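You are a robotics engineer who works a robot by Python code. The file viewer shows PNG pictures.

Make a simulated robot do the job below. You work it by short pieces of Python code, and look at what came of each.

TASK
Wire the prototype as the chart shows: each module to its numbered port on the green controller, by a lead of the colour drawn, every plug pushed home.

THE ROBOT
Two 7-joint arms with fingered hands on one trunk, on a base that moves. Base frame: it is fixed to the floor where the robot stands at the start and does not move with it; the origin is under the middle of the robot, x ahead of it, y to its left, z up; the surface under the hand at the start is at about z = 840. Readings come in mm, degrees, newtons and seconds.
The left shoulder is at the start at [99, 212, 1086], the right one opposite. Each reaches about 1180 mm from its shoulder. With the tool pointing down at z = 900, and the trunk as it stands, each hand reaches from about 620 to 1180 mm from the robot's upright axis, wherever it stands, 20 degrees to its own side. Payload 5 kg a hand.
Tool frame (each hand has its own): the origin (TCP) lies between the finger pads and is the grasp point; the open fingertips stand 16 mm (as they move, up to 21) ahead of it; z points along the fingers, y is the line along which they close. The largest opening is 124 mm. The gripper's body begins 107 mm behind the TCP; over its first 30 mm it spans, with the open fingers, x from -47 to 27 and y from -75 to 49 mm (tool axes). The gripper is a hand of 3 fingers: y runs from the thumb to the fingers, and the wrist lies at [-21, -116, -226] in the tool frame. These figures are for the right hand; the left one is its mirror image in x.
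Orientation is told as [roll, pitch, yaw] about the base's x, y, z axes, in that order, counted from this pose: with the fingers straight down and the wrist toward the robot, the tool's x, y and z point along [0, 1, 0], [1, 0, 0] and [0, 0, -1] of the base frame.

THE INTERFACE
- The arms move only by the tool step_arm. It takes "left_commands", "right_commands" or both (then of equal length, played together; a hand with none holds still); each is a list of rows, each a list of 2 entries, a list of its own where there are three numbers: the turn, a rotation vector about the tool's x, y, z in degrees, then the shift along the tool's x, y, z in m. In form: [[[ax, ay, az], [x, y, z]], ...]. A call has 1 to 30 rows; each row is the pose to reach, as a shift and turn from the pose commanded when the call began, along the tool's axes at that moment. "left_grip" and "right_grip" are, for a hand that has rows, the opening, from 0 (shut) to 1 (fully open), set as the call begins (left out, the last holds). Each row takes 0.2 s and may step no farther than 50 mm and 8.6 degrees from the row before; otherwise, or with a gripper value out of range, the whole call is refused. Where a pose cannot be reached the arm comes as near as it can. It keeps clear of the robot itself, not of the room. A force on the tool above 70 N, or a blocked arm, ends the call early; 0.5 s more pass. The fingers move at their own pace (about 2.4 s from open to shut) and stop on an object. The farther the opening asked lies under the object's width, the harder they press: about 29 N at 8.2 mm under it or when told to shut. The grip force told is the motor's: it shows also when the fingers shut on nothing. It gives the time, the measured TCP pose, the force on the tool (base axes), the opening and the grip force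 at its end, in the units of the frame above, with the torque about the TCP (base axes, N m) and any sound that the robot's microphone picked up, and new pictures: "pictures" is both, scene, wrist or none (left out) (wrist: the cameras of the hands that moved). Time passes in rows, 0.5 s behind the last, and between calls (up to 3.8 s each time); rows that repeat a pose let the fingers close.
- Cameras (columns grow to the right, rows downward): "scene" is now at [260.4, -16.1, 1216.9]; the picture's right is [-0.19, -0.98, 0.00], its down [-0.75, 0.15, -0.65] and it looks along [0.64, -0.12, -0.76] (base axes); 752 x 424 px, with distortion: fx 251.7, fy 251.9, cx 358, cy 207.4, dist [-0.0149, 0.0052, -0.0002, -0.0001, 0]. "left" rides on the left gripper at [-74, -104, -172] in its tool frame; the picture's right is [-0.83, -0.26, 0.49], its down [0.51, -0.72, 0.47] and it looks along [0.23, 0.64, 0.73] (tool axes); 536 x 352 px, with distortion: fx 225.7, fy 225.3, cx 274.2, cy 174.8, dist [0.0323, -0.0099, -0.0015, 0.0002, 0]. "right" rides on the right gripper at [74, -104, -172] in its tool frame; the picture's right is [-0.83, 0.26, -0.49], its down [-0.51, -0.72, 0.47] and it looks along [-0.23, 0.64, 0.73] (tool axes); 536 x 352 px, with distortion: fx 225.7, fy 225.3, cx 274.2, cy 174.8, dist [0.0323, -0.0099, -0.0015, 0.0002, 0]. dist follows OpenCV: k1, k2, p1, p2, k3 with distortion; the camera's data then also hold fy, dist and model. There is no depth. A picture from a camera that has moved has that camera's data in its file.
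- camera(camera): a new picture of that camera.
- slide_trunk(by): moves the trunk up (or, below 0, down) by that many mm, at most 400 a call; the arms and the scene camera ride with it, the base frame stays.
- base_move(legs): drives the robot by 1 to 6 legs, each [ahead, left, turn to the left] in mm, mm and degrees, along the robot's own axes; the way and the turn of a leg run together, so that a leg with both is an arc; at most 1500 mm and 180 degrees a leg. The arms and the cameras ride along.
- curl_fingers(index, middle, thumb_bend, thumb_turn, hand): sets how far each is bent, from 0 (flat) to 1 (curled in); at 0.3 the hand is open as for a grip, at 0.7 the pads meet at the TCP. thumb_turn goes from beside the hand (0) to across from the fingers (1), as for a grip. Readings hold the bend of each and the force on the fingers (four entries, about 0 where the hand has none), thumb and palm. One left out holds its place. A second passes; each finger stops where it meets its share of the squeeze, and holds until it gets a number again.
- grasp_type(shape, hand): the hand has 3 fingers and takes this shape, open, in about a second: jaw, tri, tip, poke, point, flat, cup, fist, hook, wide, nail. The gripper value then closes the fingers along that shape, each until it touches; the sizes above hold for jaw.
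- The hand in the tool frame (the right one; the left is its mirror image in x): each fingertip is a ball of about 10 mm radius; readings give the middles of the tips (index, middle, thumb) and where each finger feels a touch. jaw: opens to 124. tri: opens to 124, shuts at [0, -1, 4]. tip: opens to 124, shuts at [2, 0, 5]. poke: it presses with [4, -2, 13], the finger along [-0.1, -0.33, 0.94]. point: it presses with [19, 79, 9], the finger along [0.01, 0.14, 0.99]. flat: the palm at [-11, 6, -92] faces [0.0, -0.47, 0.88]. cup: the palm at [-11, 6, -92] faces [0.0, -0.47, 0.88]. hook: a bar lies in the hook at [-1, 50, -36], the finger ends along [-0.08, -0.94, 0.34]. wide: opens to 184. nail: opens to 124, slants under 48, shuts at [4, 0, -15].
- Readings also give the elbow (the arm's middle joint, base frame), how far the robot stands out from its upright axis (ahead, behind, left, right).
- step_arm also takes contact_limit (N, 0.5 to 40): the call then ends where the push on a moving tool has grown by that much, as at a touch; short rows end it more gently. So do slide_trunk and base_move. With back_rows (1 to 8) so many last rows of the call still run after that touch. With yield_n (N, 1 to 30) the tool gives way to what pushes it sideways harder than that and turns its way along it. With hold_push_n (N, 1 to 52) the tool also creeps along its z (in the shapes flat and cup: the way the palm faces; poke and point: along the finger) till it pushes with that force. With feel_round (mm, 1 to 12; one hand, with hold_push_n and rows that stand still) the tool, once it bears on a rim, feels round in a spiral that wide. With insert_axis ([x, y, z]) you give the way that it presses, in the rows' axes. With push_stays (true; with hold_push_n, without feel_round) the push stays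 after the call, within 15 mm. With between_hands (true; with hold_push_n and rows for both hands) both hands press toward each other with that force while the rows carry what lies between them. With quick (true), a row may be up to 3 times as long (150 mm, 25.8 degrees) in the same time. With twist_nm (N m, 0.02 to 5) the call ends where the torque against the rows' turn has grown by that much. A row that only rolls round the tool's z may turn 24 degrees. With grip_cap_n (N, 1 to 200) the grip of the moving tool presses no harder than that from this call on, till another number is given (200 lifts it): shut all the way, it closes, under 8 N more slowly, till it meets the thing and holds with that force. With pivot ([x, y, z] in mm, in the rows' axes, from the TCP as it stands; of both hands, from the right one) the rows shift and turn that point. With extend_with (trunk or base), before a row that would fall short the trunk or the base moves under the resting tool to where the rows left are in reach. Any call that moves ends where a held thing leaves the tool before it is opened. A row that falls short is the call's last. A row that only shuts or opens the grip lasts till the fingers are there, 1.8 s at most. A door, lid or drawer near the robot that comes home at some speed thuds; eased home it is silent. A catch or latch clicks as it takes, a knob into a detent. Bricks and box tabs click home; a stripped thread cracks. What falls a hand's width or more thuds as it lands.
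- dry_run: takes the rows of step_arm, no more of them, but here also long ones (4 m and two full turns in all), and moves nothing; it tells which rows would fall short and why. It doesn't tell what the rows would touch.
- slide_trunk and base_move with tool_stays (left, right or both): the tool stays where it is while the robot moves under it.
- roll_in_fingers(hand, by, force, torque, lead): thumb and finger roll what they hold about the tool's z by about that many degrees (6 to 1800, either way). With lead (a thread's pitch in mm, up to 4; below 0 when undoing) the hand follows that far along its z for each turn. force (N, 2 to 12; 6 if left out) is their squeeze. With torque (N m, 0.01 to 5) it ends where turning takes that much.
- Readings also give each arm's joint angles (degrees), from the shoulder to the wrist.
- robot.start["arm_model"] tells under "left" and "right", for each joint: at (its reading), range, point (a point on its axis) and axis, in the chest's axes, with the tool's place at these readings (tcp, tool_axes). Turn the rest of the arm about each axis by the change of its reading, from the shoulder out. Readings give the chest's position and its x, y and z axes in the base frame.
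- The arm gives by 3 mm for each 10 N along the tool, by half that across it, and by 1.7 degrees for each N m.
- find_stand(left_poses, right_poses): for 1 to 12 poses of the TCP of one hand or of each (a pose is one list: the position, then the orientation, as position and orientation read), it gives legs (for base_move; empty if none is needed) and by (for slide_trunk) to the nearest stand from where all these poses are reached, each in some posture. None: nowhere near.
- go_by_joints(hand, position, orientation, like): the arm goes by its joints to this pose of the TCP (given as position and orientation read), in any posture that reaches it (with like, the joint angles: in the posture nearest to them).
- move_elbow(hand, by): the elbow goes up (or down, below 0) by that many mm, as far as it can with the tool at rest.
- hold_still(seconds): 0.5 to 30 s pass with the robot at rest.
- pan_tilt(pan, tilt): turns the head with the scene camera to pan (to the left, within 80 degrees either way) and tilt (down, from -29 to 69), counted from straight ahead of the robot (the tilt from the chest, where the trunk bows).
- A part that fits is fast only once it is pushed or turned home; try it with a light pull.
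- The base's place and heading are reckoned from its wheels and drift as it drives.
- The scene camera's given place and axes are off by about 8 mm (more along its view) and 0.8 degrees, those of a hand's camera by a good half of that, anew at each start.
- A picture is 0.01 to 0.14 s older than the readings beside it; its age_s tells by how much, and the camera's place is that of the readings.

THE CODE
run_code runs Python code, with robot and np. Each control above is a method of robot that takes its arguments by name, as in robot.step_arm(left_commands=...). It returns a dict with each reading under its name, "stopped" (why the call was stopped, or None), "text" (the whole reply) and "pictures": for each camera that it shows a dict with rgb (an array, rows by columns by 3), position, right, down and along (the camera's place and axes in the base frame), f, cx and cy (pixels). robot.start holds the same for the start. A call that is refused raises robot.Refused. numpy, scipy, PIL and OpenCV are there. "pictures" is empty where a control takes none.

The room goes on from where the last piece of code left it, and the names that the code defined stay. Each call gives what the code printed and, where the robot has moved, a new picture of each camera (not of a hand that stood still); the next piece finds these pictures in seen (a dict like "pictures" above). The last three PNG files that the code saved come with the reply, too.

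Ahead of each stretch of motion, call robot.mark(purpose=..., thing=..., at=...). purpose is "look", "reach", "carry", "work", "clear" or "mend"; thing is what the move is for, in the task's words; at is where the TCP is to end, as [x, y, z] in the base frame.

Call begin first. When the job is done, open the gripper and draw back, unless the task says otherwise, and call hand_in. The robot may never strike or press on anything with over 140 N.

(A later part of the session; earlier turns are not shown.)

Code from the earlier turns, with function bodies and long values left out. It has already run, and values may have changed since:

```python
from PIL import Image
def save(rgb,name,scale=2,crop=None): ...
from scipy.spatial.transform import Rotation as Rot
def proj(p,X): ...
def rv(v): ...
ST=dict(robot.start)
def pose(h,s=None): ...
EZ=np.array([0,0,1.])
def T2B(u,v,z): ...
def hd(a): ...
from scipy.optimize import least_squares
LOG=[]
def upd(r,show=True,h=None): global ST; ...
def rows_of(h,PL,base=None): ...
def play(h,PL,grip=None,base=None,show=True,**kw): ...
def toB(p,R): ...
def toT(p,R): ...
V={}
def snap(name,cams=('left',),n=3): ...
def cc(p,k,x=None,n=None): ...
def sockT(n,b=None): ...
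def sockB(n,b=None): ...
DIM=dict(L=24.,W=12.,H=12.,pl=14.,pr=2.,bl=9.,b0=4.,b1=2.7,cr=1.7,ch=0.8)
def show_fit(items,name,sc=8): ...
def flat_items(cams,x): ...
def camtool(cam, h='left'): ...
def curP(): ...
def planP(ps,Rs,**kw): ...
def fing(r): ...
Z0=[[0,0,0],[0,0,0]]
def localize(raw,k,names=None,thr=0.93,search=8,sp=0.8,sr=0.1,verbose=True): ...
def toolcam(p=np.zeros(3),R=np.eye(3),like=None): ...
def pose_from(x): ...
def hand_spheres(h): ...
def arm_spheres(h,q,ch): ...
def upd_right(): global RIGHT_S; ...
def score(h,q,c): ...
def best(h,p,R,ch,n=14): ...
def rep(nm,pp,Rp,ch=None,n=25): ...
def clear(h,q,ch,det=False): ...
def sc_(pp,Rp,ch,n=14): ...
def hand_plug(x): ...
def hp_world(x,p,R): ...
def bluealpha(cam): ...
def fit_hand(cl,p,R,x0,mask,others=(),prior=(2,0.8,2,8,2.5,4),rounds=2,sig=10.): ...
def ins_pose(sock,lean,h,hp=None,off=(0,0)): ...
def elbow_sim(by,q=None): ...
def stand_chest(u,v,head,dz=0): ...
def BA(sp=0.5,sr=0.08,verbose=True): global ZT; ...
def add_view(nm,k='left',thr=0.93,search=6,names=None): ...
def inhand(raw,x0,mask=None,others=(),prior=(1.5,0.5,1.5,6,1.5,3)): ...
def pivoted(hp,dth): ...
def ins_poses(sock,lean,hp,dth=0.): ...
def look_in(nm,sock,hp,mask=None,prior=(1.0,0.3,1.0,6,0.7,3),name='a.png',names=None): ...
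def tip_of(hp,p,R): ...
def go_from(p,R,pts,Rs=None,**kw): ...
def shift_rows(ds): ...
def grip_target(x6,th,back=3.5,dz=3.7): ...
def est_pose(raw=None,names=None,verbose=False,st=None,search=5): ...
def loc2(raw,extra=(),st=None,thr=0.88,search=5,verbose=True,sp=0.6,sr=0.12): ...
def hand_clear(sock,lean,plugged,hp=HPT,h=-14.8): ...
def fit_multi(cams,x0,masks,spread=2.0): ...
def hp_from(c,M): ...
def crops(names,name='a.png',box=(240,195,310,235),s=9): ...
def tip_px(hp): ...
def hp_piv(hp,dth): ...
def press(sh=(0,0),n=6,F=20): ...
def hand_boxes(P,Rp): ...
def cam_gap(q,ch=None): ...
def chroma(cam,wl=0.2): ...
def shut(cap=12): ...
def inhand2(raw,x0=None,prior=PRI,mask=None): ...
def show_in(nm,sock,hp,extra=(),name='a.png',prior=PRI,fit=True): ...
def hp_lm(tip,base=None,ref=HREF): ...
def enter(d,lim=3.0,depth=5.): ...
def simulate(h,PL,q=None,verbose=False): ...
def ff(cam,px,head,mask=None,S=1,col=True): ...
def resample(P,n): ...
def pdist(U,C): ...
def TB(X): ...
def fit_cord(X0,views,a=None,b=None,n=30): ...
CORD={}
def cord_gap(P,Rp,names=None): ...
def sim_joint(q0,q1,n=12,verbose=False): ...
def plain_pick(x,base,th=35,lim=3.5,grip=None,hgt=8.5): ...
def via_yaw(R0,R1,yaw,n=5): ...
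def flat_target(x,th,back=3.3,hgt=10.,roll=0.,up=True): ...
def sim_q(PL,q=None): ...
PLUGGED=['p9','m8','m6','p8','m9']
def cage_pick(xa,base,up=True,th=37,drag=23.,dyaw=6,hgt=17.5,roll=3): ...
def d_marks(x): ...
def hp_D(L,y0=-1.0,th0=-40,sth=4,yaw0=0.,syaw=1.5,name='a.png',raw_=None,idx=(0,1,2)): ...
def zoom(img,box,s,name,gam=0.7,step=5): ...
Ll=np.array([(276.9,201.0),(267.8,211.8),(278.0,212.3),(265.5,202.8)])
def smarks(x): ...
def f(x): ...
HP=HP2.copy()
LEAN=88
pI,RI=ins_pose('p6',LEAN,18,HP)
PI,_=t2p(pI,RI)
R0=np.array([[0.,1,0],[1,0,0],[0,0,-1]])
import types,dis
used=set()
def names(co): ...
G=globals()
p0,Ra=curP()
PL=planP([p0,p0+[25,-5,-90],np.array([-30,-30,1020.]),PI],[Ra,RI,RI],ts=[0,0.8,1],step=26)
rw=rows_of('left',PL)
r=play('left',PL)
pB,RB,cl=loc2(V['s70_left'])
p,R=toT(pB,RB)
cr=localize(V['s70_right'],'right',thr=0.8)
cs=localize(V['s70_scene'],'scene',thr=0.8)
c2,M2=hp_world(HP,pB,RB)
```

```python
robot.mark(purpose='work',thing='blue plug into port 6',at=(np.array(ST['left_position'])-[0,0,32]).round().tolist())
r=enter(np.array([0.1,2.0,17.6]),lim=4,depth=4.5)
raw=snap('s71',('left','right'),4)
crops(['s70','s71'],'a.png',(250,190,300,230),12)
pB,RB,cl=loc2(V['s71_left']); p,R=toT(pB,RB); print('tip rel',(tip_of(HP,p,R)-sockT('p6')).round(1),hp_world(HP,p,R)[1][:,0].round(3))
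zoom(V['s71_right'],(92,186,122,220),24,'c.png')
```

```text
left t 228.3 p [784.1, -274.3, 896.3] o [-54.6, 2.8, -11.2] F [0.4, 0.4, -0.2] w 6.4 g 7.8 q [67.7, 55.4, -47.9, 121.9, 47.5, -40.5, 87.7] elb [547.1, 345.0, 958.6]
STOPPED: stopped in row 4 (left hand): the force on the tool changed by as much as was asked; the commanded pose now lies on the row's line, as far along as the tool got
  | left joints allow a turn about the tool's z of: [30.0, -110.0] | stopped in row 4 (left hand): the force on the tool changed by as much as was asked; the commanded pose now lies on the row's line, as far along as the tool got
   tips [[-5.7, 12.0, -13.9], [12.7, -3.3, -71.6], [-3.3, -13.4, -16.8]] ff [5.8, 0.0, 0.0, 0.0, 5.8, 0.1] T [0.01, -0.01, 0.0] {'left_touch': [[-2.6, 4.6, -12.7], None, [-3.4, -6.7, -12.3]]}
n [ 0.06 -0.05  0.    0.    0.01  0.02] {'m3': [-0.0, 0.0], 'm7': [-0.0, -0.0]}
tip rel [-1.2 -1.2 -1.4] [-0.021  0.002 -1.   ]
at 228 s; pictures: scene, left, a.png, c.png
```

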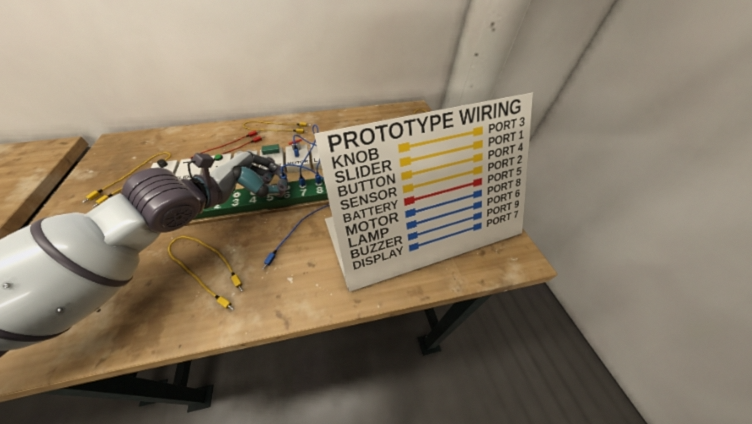

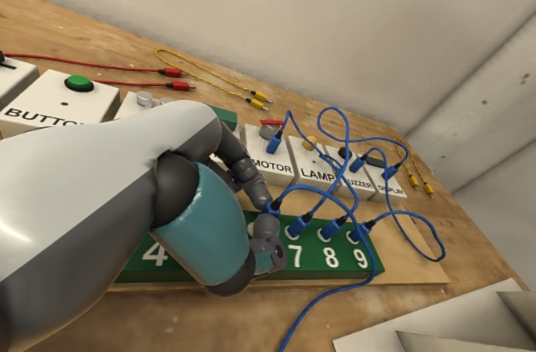

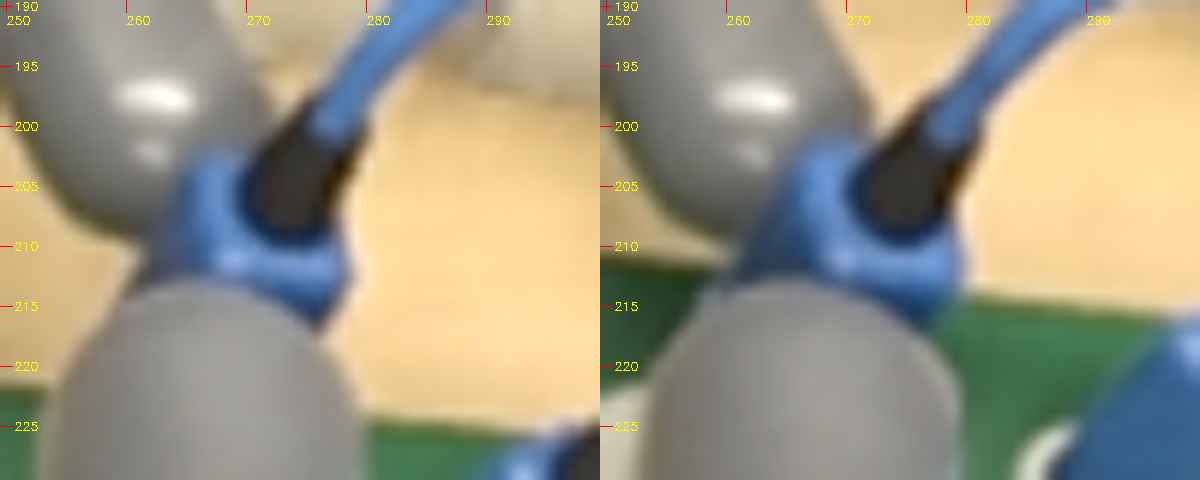

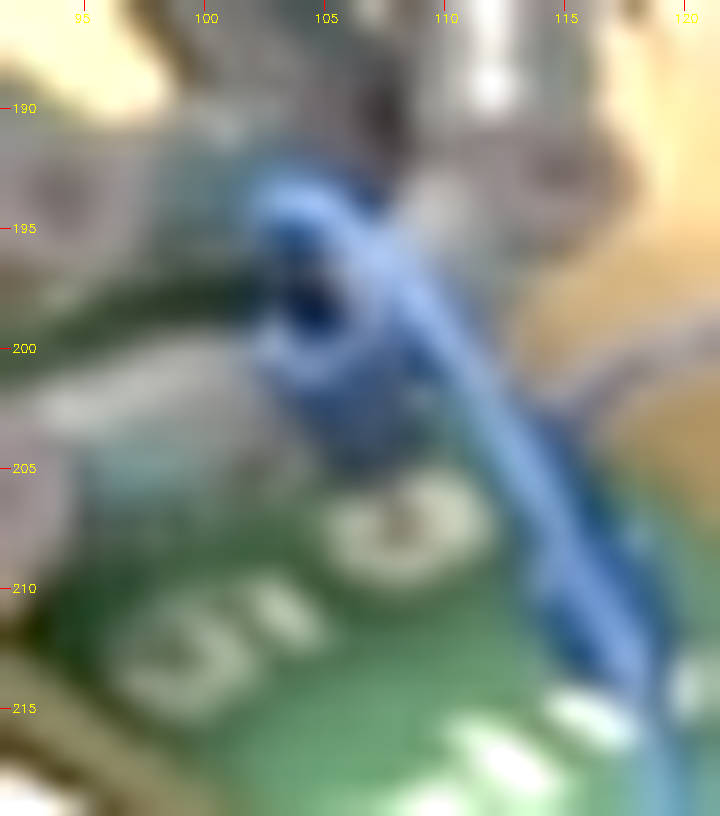

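```python
raw=snap('s71',('left','right','scene'),12)
a1=zoom(V['s71_right'],(98,194,118,214),30,None,gam=0.9); a2=zoom(V['s70_right'],(98,194,118,214),30,None,gam=0.9); Image.fromarray(np.concatenate([a1,a2],1)).save('a.png')
a1=zoom(V['s71_scene'],(272,168,302,198),20,None,gam=0.9); a2=zoom(V['s70_scene'],(272,168,302,198),20,None,gam=0.9); Image.fromarray(np.concatenate([a1,a2],1)).save('b.png')
cr=localize(V['s71_right'],'right',names=['p3','p4','m1','m2','m3','m4','m5'],thr=0.8)
pB,RB,cl=loc2(V['s71_left']); p,R=toT(pB,RB)
for d in ([0,0,0],[1,0,0],[0,1,0],[0,0,1]): print(d,proj(cr,T2B(*(sockT('p6')+d))).round(2))
zoom(V['s71_left'],(245,190,300,235),16,'c.png')
print(proj(cl,sockB('p6')))
# earlier entries for comparison
for i,l in enumerate(LOG):
    if l.get('stopped') and 'force on the tool changed' in l['stopped']: print(i,l['clock'],l['left_position'][2],l['stopped'][:18],l['left_wrist_force'])
```

```text
right ['m1', 'm2', 'm3', 'm4', 'm5'] n [-0.3   0.31  0.   -0.1   0.02  0.04] rms 0.06
n [ 0.06 -0.05 -0.    0.    0.01  0.02] {'m3': [-0.0, 0.0], 'm7': [-0.0, -0.0]}
[0, 0, 0] [[108.58 207.47]]
[1, 0, 0] [[108.9  207.27]]
[0, 1, 0] [[108.35 207.31]]
[0, 0, 1] [[108.5  207.26]]
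[[254.82113566 229.19428605]]
4 9.0 854.9 stopped in row 5 ( [-1.1, 0.3, 0.9]
8 15.1 862.0 stopped in row 6 ( [0.3, -0.3, 1.6]
14 28.8 847.2 stopped in row 5 ( [0.6, -0.6, 1.8]
15 30.8 845.8 stopped in row 7 ( [0.0, 0.2, 0.9]
18 37.7 837.7 stopped in row 8 ( [0.2, 0.6, 0.2]
40 84.3 900.4 stopped in row 4 ( [0.9, 0.0, -1.3]
47 97.5 836.5 stopped in row 3 ( [-0.2, -0.4, 1.2]
52 116.9 899.7 stopped in row 3 ( [1.4, 0.4, 1.5]
60 133.0 836.9 stopped in row 2 ( [0.5, 0.4, 0.6]
76 172.8 903.3 stopped in row 4 ( [0.6, 0.8, 0.7]
85 190.0 837.2 stopped in row 5 ( [1.1, 0.2, -0.9]
93 214.4 843.2 stopped in row 9 ( [0.3, 0.8, 0.5]
97 228.3 896.3 stopped in row 4 ( [0.4, 0.4, -0.2]
at 228 s; pictures: a.png, b.png, c.png
```

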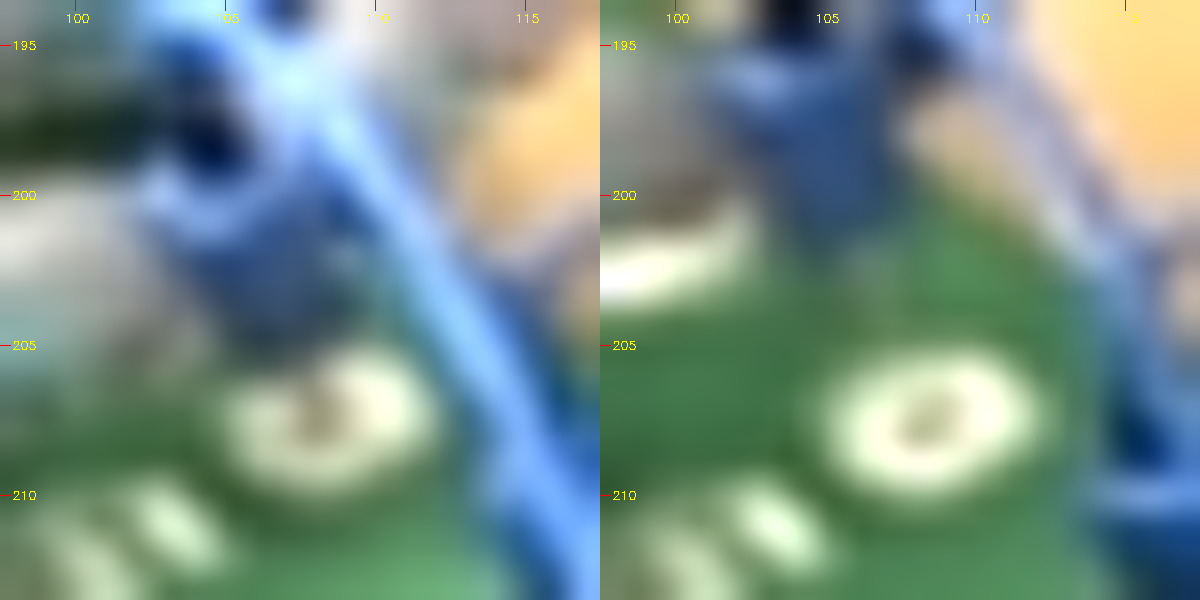

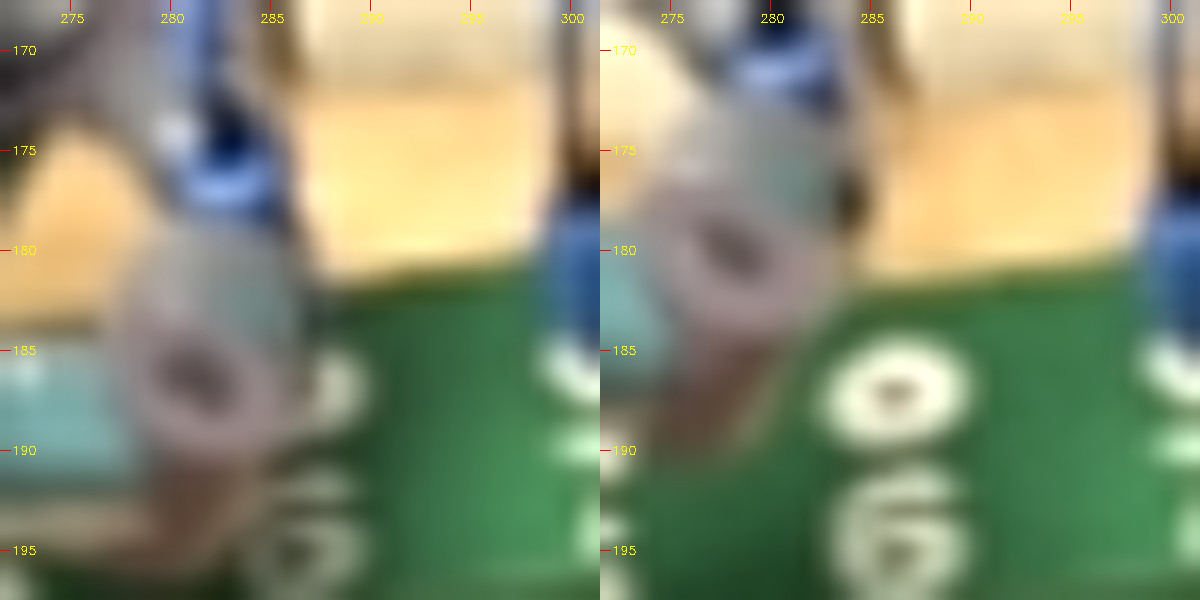

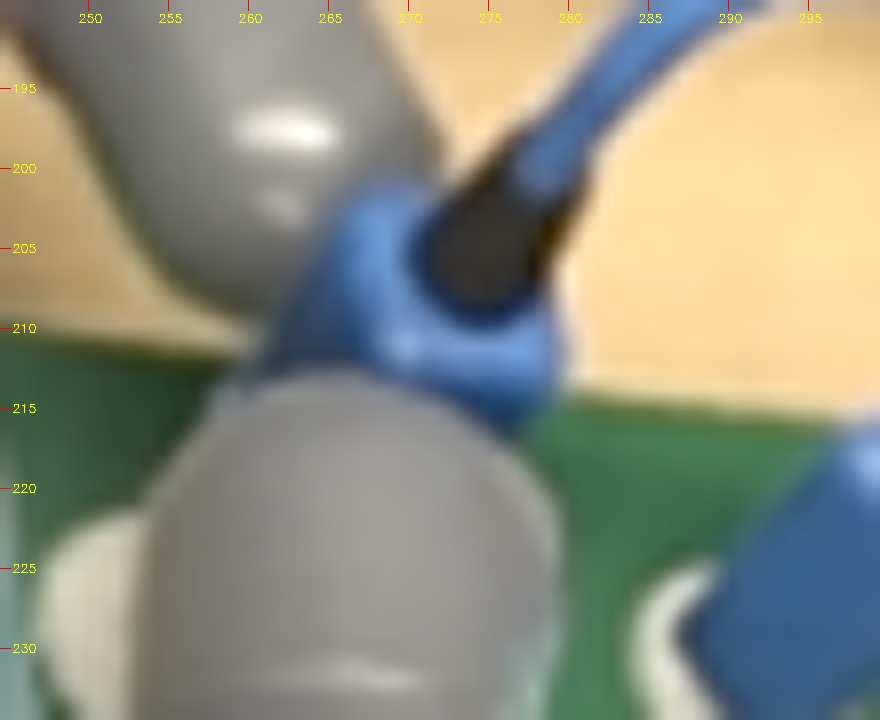

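```python
def refitD(hp0,L0,L1):
    cam=cc(toolcam(like=raw),'left'); U0=proj(cam,d_marks(hp0)[:4])+(np.array(L1)-np.array(L0))
    PMD=np.array([-4.,0,-14.5])
    def hpx(y):
        c_,M_=hand_plug(hp0); Q=rv([0,y[0],0]); c2=PMD+Q@(c_-PMD)+y[1:4]; return c2,Q@M_
    def g(y):
        c_,M_=hpx(y); a_,s_,n_=M_.T; s_=s_*np.sign(-s_[1])
        X=np.array([c_-22.6*a_, c_-12.1*a_+5.0*s_+5.0*n_, c_-12.3*a_+5.2*s_-5.2*n_, c_-12.3*a_-5.2*s_+5.2*n_])
        return np.r_[((proj(cam,X)-U0)/0.3).ravel(),y[0]/8,y[1:4]/0.7]
    y=least_squares(g,np.zeros(4)).x; print(y.round(1),g(y).round(1)); return hpx(y)
c_,M_=refitD(HP,Ll,[(278.3,200.2),(269.2,211.3),(279.3,212),(266.8,202.0)])
print('tip rel',(p+R@(c_+27.4*M_[:,0])-sockT('p6')).round(1),(R@M_[:,0]).round(3))
show_fit([(cl,pB+RB@c_,RB@M_,DIM),(cr,pB+RB@c_,RB@M_,DIM)],'a.png')
```

```text
[ 1.2 -1.   0.1  0.2] [ 0.3  0.8 -0.3 -0.5 -0.4 -0.6 -0.1  0.6  0.1 -1.5  0.2  0.2]
tip rel [-1.1 -1.3 -0.8] [-0.023  0.022 -0.999]
at 228 s; pictures: a.png
```

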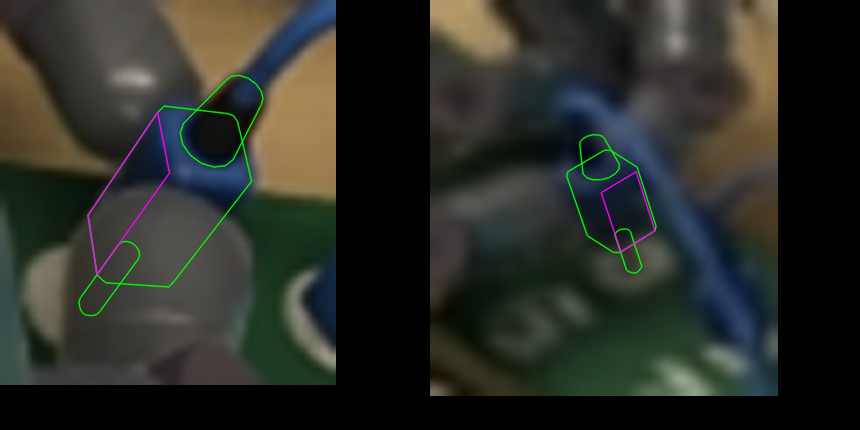

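```python
r=robot.step_arm(left_commands=shift_rows([[1.1,1.0,0],[1.1,1.0,-3],[1.1,1.0,-6]]),contact_limit=9); upd(r,True,'left'); fing(r)
raw=snap('s72',('left','right'),6)
crops(['s70','s71','s72'],'a.png',(245,190,295,235),11)
pB,RB,cl=loc2(V['s72_left']); p,R=toT(pB,RB); print('tip rel',(tip_of(HP,p,R)-sockT('p6')).round(1))
a1=zoom(V['s71_right'],(98,194,118,214),30,None,gam=0.9); a2=zoom(V['s72_right'],(98,194,118,214),30,None,gam=0.9); Image.fromarray(np.concatenate([a1,a2],1)).save('b.png')
```

```text
left t 229.3 p [785.8, -273.2, 891.2] o [-54.6, 2.8, -11.2] F [-0.4, 0.5, 2.0] w 6.0 g 5.7 q [67.3, 55.4, -48.0, 121.5, 47.3, -39.9, 87.4] elb [544.4, 346.9, 957.0]
  | left joints allow a turn about the tool's z of: [30.0, -110.0]
   tips [[-6.1, 13.2, -14.4], [12.8, -3.2, -69.4], [-3.9, -14.2, -16.9]] ff [5.4, 0.1, 0.0, 0.1, 5.1, 0.0] T [0.03, 0.01, 0.03] {'left_touch': [[-4.3, 5.4, -12.7], None, [-3.5, -6.4, -13.6]]}
n [-0.19  0.12 -0.26 -0.02 -0.06 -0.  ] {'m3': [0.1, 0.0], 'm7': [-0.0, -0.1]}
tip rel [-0.4  0.5 -6.4]
at 229 s; pictures: scene, left, a.png, b.png
```

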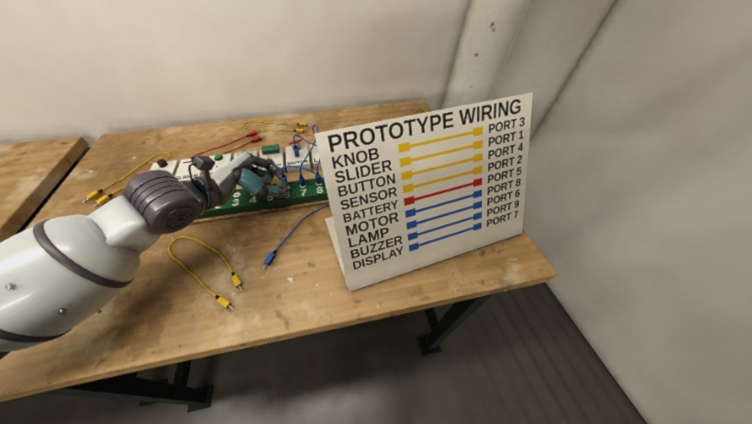

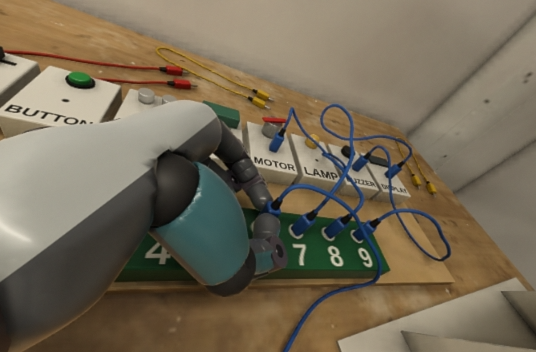

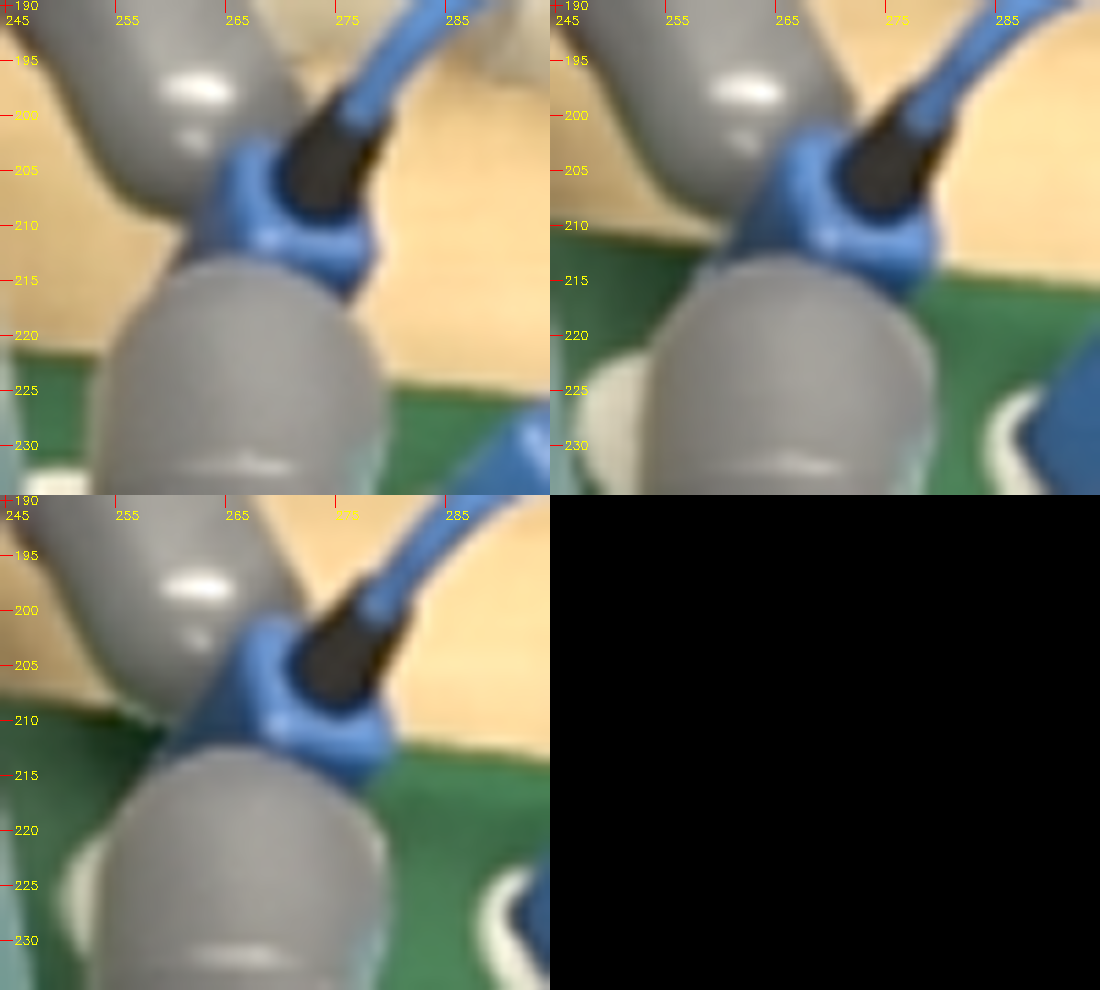

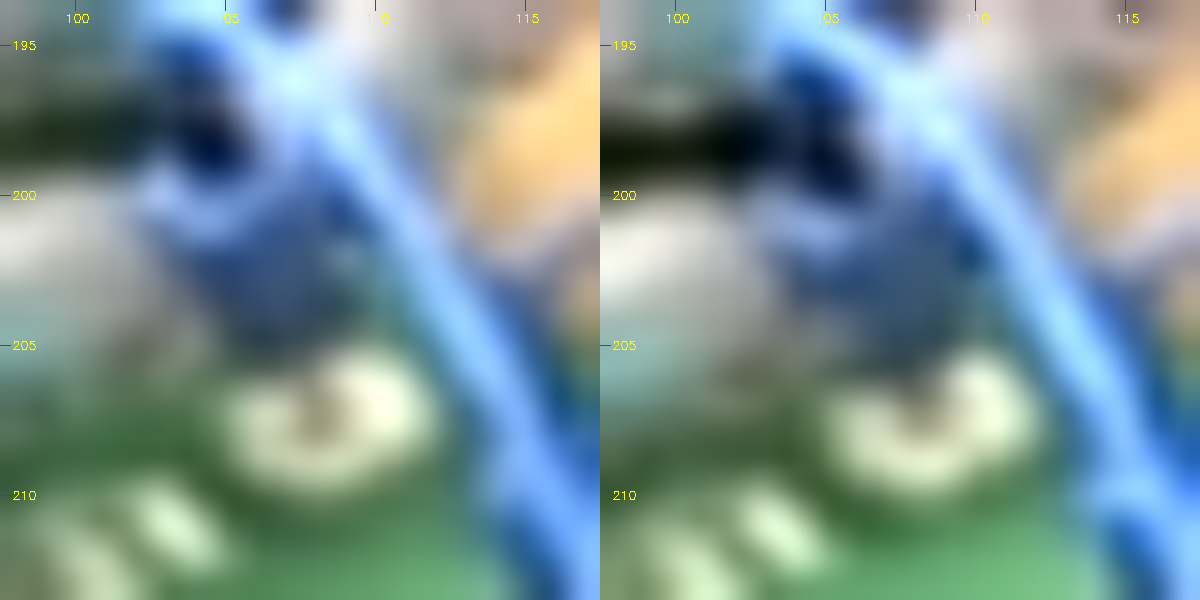

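```python
r=press(1.0*hd(LEAN)[:2],n=9,F=24)
raw=snap('s73',('left','right','scene'),6)
crops(['s72','s73'],'a.png',(245,185,305,240),10)
pB,RB,cl=loc2(V['s73_left']); p,R=toT(pB,RB); print('tip rel',(tip_of(HP,p,R)-sockT('p6')).round(1))
zoom(V['s73_right'],(96,190,146,235),20,'b.png',gam=0.8)
```

```text
left t 231.3 p [787.4, -271.0, 878.9] o [-54.0, 1.7, -11.4] F [1.3, -0.9, 23.2] w 5.3 g 29.2 q [66.1, 55.0, -48.1, 120.9, 45.6, -38.9, 86.5] elb [541.4, 344.4, 956.0]
  | left joints allow a turn about the tool's z of: [30.0, -120.0] | heard: snap
   tips [[-6.1, 13.2, -14.4], [12.8, -3.0, -71.2], [-4.7, -14.3, -16.7]] ff [24.5, 14.5, 0.1, 0.0, 24.6, 0.1] T [0.54, -0.49, -0.08] {'left_touch': [[-0.7, 6.6, -8.0], [24.1, 26.5, -32.2], [-0.6, -6.3, -8.1]]}
n [ 0.16  0.11  0.06 -0.03  0.04  0.  ] {'m3': [-0.0, -0.0], 'm7': [-0.0, -0.0]}
tip rel [  0.1   2.2 -18.9]
at 231 s; pictures: scene, left, a.png, b.png
```

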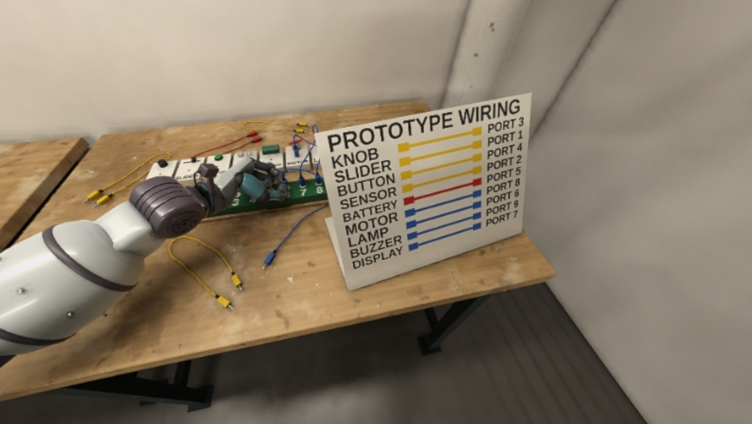

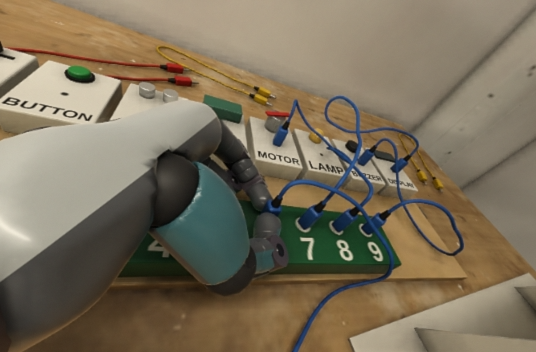

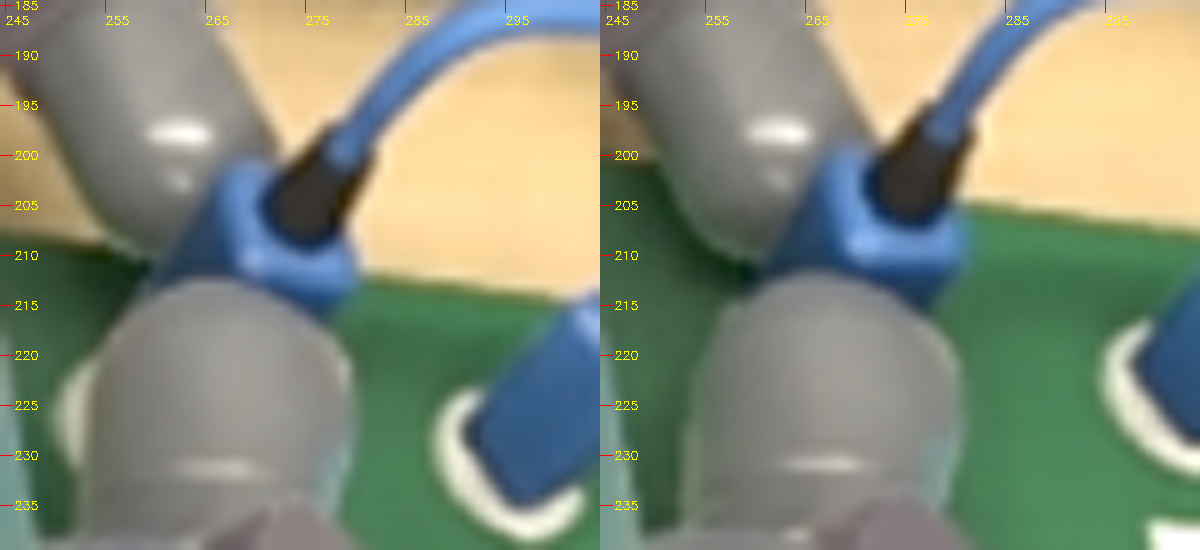

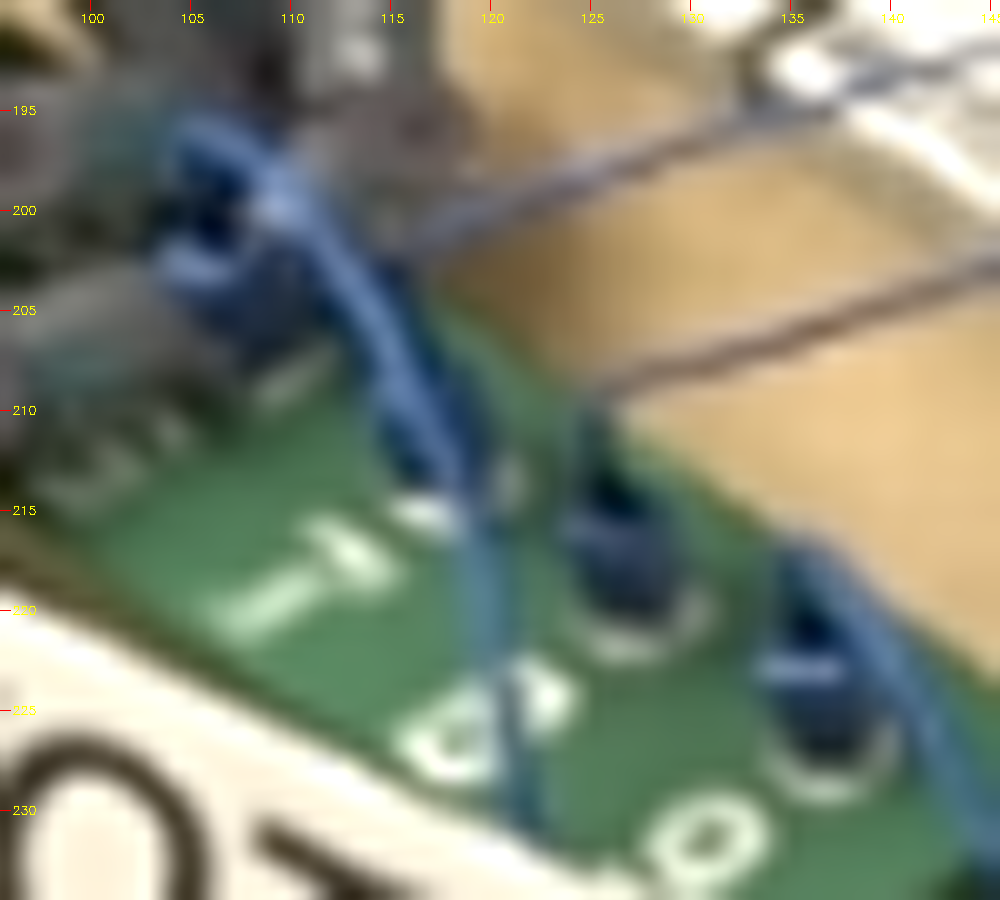

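```python
def seated(sock,lean,dz=0):
    n_=hd(lean); a_=-EZ; Mw=np.c_[a_,np.cross(n_,a_),n_]; return toB(sockT(sock)+[0,0,12.6+dz],Mw)
show_fit([(cl,*seated('p6',LEAN+4,0),DIM),(cl,*seated('p6',LEAN+4,2),DIM),(cl,*seated('p7',122,0),DIM),(cl,*seated('p8',122,0),DIM)],'a.png')
print(p+R@np.array([24.1,26.5,-32.2]))
```

```text
[ 22.35431928  -0.99263145 877.83385158]
at 231 s; pictures: a.png
```

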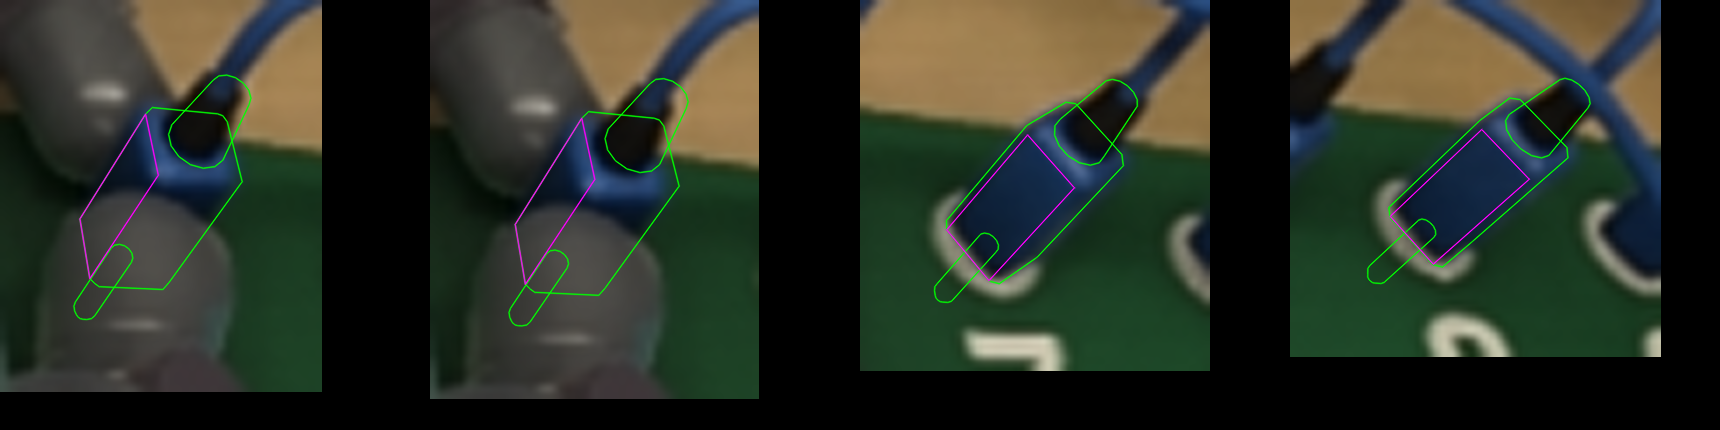

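```python
robot.mark(purpose='work',thing='blue plug in port 6, light pull',at=(np.array(ST['left_position'])+[0,0,6]).round().tolist())
r=robot.step_arm(left_commands=shift_rows([[0,0,7],[0,0,13]])); upd(r,True,'left'); fing(r)
raw=snap('s74',('left',),4); pB,RB,cl=loc2(raw); show_fit([(cl,*seated('p6',LEAN+4,0),DIM),(cl,*seated('p6',LEAN+4,2),DIM)],'a.png')
for l in LOG[-40:]:
    if 'left_wrist_force' in l and abs(l['left_wrist_force'][2])>2.5: print(l['clock'],l['left_position'],l['left_wrist_force'])
```

```text
left t 232.1 p [786.8, -274.0, 879.5] o [-54.2, 2.7, -11.3] F [-1.5, 0.1, -2.5] w 4.3 g 28.9 q [66.3, 55.1, -47.9, 121.1, 46.6, -39.6, 86.7] elb [544.9, 344.3, 950.1]
  | left joints allow a turn about the tool's z of: [30.0, -120.0]
   tips [[-6.1, 13.2, -14.4], [12.8, -3.0, -71.2], [-4.5, -13.6, -15.8]] ff [21.2, 3.0, 0.0, 0.0, 22.8, 0.0] T [0.08, -0.09, -0.03] {'left_touch': [[-0.6, 6.3, -8.3], [24.9, 26.1, -32.1], [0.5, -6.0, -8.6]]}
n [-0.33  0.06 -0.32 -0.01 -0.11  0.02] {'m3': [0.1, 0.0], 'm7': [0.0, -0.1]}
135.0 [689.6, -189.5, 836.5] [0.5, 0.5, 3.3]
144.9 [899.3, -343.7, 886.9] [-2.5, 3.6, 15.3]
145.6 [900.4, -343.2, 887.8] [-1.6, 2.8, -3.0]
152.7 [761.7, -358.4, 885.7] [1.8, -1.5, 17.5]
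154.1 [762.0, -359.0, 887.4] [0.9, 1.3, -2.6]
164.5 [961.4, -531.2, 837.2] [0.7, -0.7, 3.7]
174.6 [837.4, -548.1, 900.7] [-1.5, -0.2, 3.2]
176.5 [835.6, -547.5, 889.6] [-2.8, 2.9, 17.0]
177.8 [833.6, -545.3, 883.1] [-0.3, 1.9, 21.3]
192.3 [983.7, -601.0, 836.2] [0.5, 0.7, 2.9]
200.0 [774.0, -319.3, 901.0] [0.7, 0.2, 3.0]
201.9 [773.1, -316.8, 886.7] [1.0, 2.2, 17.4]
202.8 [772.5, -317.3, 888.0] [1.4, 2.6, -5.2]
215.3 [791.7, 342.9, 843.0] [1.6, -0.1, 5.8]
231.3 [787.4, -271.0, 878.9] [1.3, -0.9, 23.2]
at 232 s; pictures: scene, a.png
```

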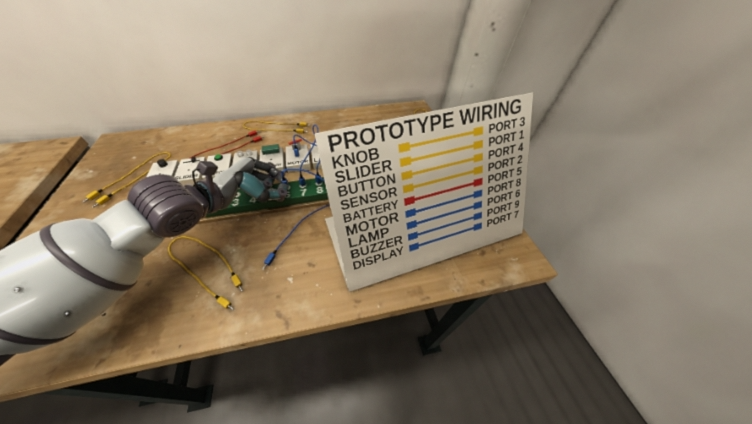

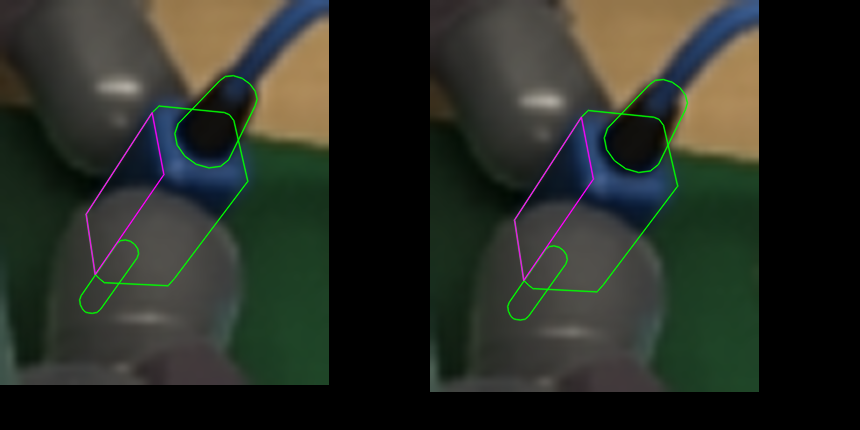

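```python
PLUGGED.append('p6')
print(CORD.keys() if isinstance(CORD,dict) else type(CORD))
```

```text
dict_keys(['B1'])
at 232 s; pictures: none, as the robot has not moved
```

```python
cs=localize(V['s73_scene'],'scene',names=['m1','m2','m3','m4','m5','p3','p4'],thr=0.8)
xb=ff(cs,(269.3,258),135,None,1); print(xb); show_fit(flat_items([cs],xb),'a.png')
print(hand_boxes(*flat_target(xb,34)))
for th in (30,35,40):
    P,Rp=flat_target(xb,th); rep('U th%d'%th,P,Rp)
p0,Ra=curP()
P,Rp=flat_target(xb,33,hgt=10); PH=P-32*Rp[:,2]
print('rot',np.degrees(Rot.from_matrix(Rp@Ra.T).as_rotvec()).round(), 'tool',np.degrees(Rot.from_matrix(Ra.T@Rp).as_rotvec()).round())
print(Ra.round(2),Rp.round(2),sep='\n')
```

```text
scene ['m2', 'm5'] n [ 0.09  0.26  0.02 -0.07 -0.    0.07] rms 0.05
[-174.99454965    6.13074313  146.66427801]
ctl 42(12) board 66(12) mod 106(13)
U th30 64 q[102, 44, -84, 103, 122, -90, -53] {'table': 49, 'boxes': 49, 'plugs': 49}
U th35 60 q[99, 42, -80, 100, 121, -95, -49] {'table': 47, 'boxes': 40, 'plugs': 35}
U th40 47 q[106, 41, -92, 97, 128, -93, -51] {'table': 43, 'boxes': 30, 'plugs': 22}
rot [  11.  -24. -125.] tool [87. 14. 92.]
[[-0.05  1.    0.02]
 [ 0.58  0.05 -0.81]
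 [-0.81 -0.03 -0.58]]
[[ 0.7  -0.55 -0.46]
 [-0.46 -0.84  0.3 ]
 [-0.54  0.   -0.84]]
at 232 s; pictures: a.png
```

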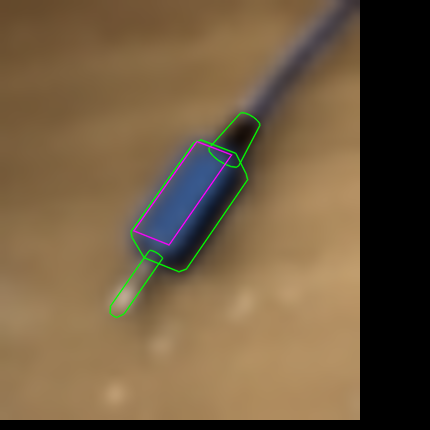

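```python
P,Rp=flat_target(xb,32,hgt=10); PH=P-32*Rp[:,2]
def mkpl(p0,Ra):
    pa=p0-22*Ra[:,2]+[0,0,14]
    return planP([p0,p0-10*Ra[:,2]+[0,0,4],pa],[Ra,Ra],step=14,e1=False)+planP([pa,pa+[-10,30,90],np.array([-150,20,1060.]),PH+[0,0,110],PH],[Ra]+via_yaw(Ra,Rp,-123)+[Rp],ts=[0,0.06,0.26,0.46,0.66,0.86,1],step=34,astep=8,e0=False)
PL=mkpl(p0,Ra)
q1=simulate('left',PL,verbose=True)
for eb in (80,150):
    print(eb,end=' '); simulate('left',PL,elbow_sim(eb))
```

```text
0 [  0. -38. 889.] [ 67.  56. -47. 122.  48. -40.  87.] 0.0 49 {'table': 50, 'boxes': 12, 'feat': 88, 'plugs': -1}
1 [  0. -32. 898.] [ 67.  57. -47. 122.  49. -40.  86.] 0.0 49 {'table': 58, 'boxes': 21, 'feat': 91, 'plugs': 3}
2 [ -0. -27. 907.] [ 68.  58. -47. 122.  51. -40.  86.] 0.0 49 {'table': 66, 'boxes': 30, 'feat': 94, 'plugs': 8}
3 [ -6. -17. 938.] [ 70.  60. -46. 124.  54. -41.  86.] 0.0 48 {'table': 81, 'boxes': 61, 'plugs': 32}
4 [-14. -10. 959.] [ 75.  63. -49. 122.  69. -39.  72.] 0.0 61 {'table': 95, 'boxes': 83, 'plugs': 52}
5 [-25.  -4. 977.] [ 79.  64. -50. 120.  84. -41.  57.] 0.0002 74 {'plugs': 70}
6 [-38.   1. 993.] [ 82.  64. -50. 118.  95. -45.  44.] 0.0 84 {'plugs': 87}
7 [ -54.    5. 1006.] [ 83.  63. -48. 117. 103. -51.  34.] 0.0002 93 {}
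8 [ -72.    8. 1016.] [ 84.  63. -47. 116. 109. -56.  26.] 0.0001 100 {}
9 [ -92.   10. 1023.] [ 85.  62. -47. 115. 114. -61.  19.] 0.0001 105 {}
10 [-110.   11. 1028.] [ 86.  60. -46. 114. 117. -67.  14.] 0.0 108 {}
11 [-126.   12. 1031.] [ 87.  58. -46. 113. 119. -72.   9.] 0.0 110 {}
12 [-138.   12. 1031.] [ 88.  56. -47. 112. 121. -77.   4.] 0.0 110 {}
13 [-148.   11. 1028.] [ 89.  54. -47. 111. 123. -82.  -1.] 0.0 109 {'chart': 92}
14 [-155.    9. 1023.] [ 90.  52. -48. 110. 123. -87.  -6.] 0.0 106 {'chart': 83}
15 [-159.    7. 1015.] [ 90.  49. -49. 108. 124. -91. -11.] 0.0 102 {'chart': 76}
16 [-160.    5. 1005.] [ 91.  46. -50. 107. 124. -96. -16.] 0.0 96 {'chart': 71}
17 [-161.    2.  992.] [  91.   43.  -52.  105.  123. -100.  -21.] 0.0 90 {'chart': 67, 'table': 98}
18 [-161.    0.  975.] [  91.   41.  -53.  104.  122. -104.  -27.] 0.0 82 {'chart': 61, 'table': 90}
19 [-161.   -2.  956.] [  91.   39.  -55.  103.  121. -107.  -33.] 0.0 73 {'chart': 57, 'table': 81}
20 [-161.   -3.  930.] [  90.   37.  -56.  102.  118. -109.  -38.] 0.0 66 {'chart': 59, 'table': 69}
21 [-162.   -4.  897.] [  88.   37.  -57.  101.  116. -108.  -40.] 0.0 63 {'chart': 70, 'table': 54, 'boxes': 84, 'plugs': 79}
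22 [-162.   -5.  874.] [  86.   37.  -58.  101.  114. -107.  -42.] 0.0 61 {'chart': 79, 'table': 44, 'boxes': 69, 'plugs': 60}
23 [-162.   -5.  863.] [  86.   37.  -58.  100.  113. -107.  -43.] 0.0 60 {'chart': 83, 'table': 39, 'boxes': 63, 'plugs': 52}
n 24 q_end [  86.   37.  -58.  100.  113. -107.  -43.] elbowT [-273.  356.  964.] err 0.0002 margin 6 cam 60 jump 15 {'chart': 57, 'table': 39, 'boxes': 12, 'feat': 88, 'plugs': -1}
80 n 24 q_end [ 99.  41. -76. 100. 121. -96. -48.] elbowT [-254.  381. 1041.] err 0.0002 margin 16 cam 61 jump 21 {'chart': 57, 'table': 75, 'boxes': 12, 'feat': 88, 'plugs': -1}
150 n 24 q_end [115.  42. -98. 100. 131. -86. -56.] elbowT [-233.  385. 1134.] err 0.0002 margin 20 cam 65 jump 33 {'chart': 57, 'table': 75, 'boxes': 12, 'feat': 88, 'plugs': -1}
at 232 s; pictures: none, as the robot has not moved
```

```python
robot.mark(purpose='clear',thing='blue plug in port 6',at=(np.array(ST['left_position'])+[0,15,30]).round().tolist())
r=robot.step_arm(left_commands=[Z0],left_grip=22/124); upd(r,True,'left'); fing(r)
p0,Ra=curP(); PL=mkpl(p0,Ra); simulate('left',PL)
robot.mark(purpose='reach',thing='free plug of the blue lead for the LAMP',at=PL[-1][0].round().tolist())
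r=play('left',PL); fing(r)
raw=snap('s75',('left','scene','right'),4)
save(V['s75_left']['rgb'],'c.png'); zoom(V['s75_right'],(0,130,240,290),5,'b.png',step=10)
```

```text
left t 233.7 p [786.5, -271.3, 881.3] o [-54.6, 2.9, -11.2] F [-0.4, 0.9, -0.9] w 22.9 g 0.1 q [66.2, 55.2, -47.8, 121.0, 46.9, -39.2, 86.8] elb [541.3, 346.4, 954.4]
  | left joints allow a turn about the tool's z of: [30.0, -120.0]
   tips [[-4.5, 20.5, -14.3], [13.2, -4.8, -57.1], [-3.0, -22.1, -16.2]] ff [0.0, 0.0, 0.0, 0.0, 0.0, 0.1] T [0.0, 0.04, 0.01] {}
n 24 q_end [  86.   37.  -58.  100.  113. -107.  -43.] elbowT [-274.  356.  964.] err 0.0002 margin 6 cam 59 jump 15 {'chart': 57, 'table': 39, 'boxes': 13, 'feat': 88, 'plugs': 0}
left t 239.4 p [643.5, -187.0, 863.2] o [-31.9, -0.4, -137.3] F [0.0, -0.9, 0.5] w 22.8 g 0.1 q [92.8, 39.7, -68.2, 99.9, 117.3, -100.8, -45.9] elb [663.5, 204.5, 1008.4]
  | left joints allow a turn about the tool's z of: [120.0, -230.0]
   tips [[-4.5, 20.5, -14.3], [13.2, -4.8, -57.1], [-3.0, -22.1, -16.2]] ff [0.0, 0.0, 0.0, 0.1, 0.1, 0.1] T [-0.01, 0.01, 0.01] {}
at 239 s; pictures: scene, left, c.png, b.png
```

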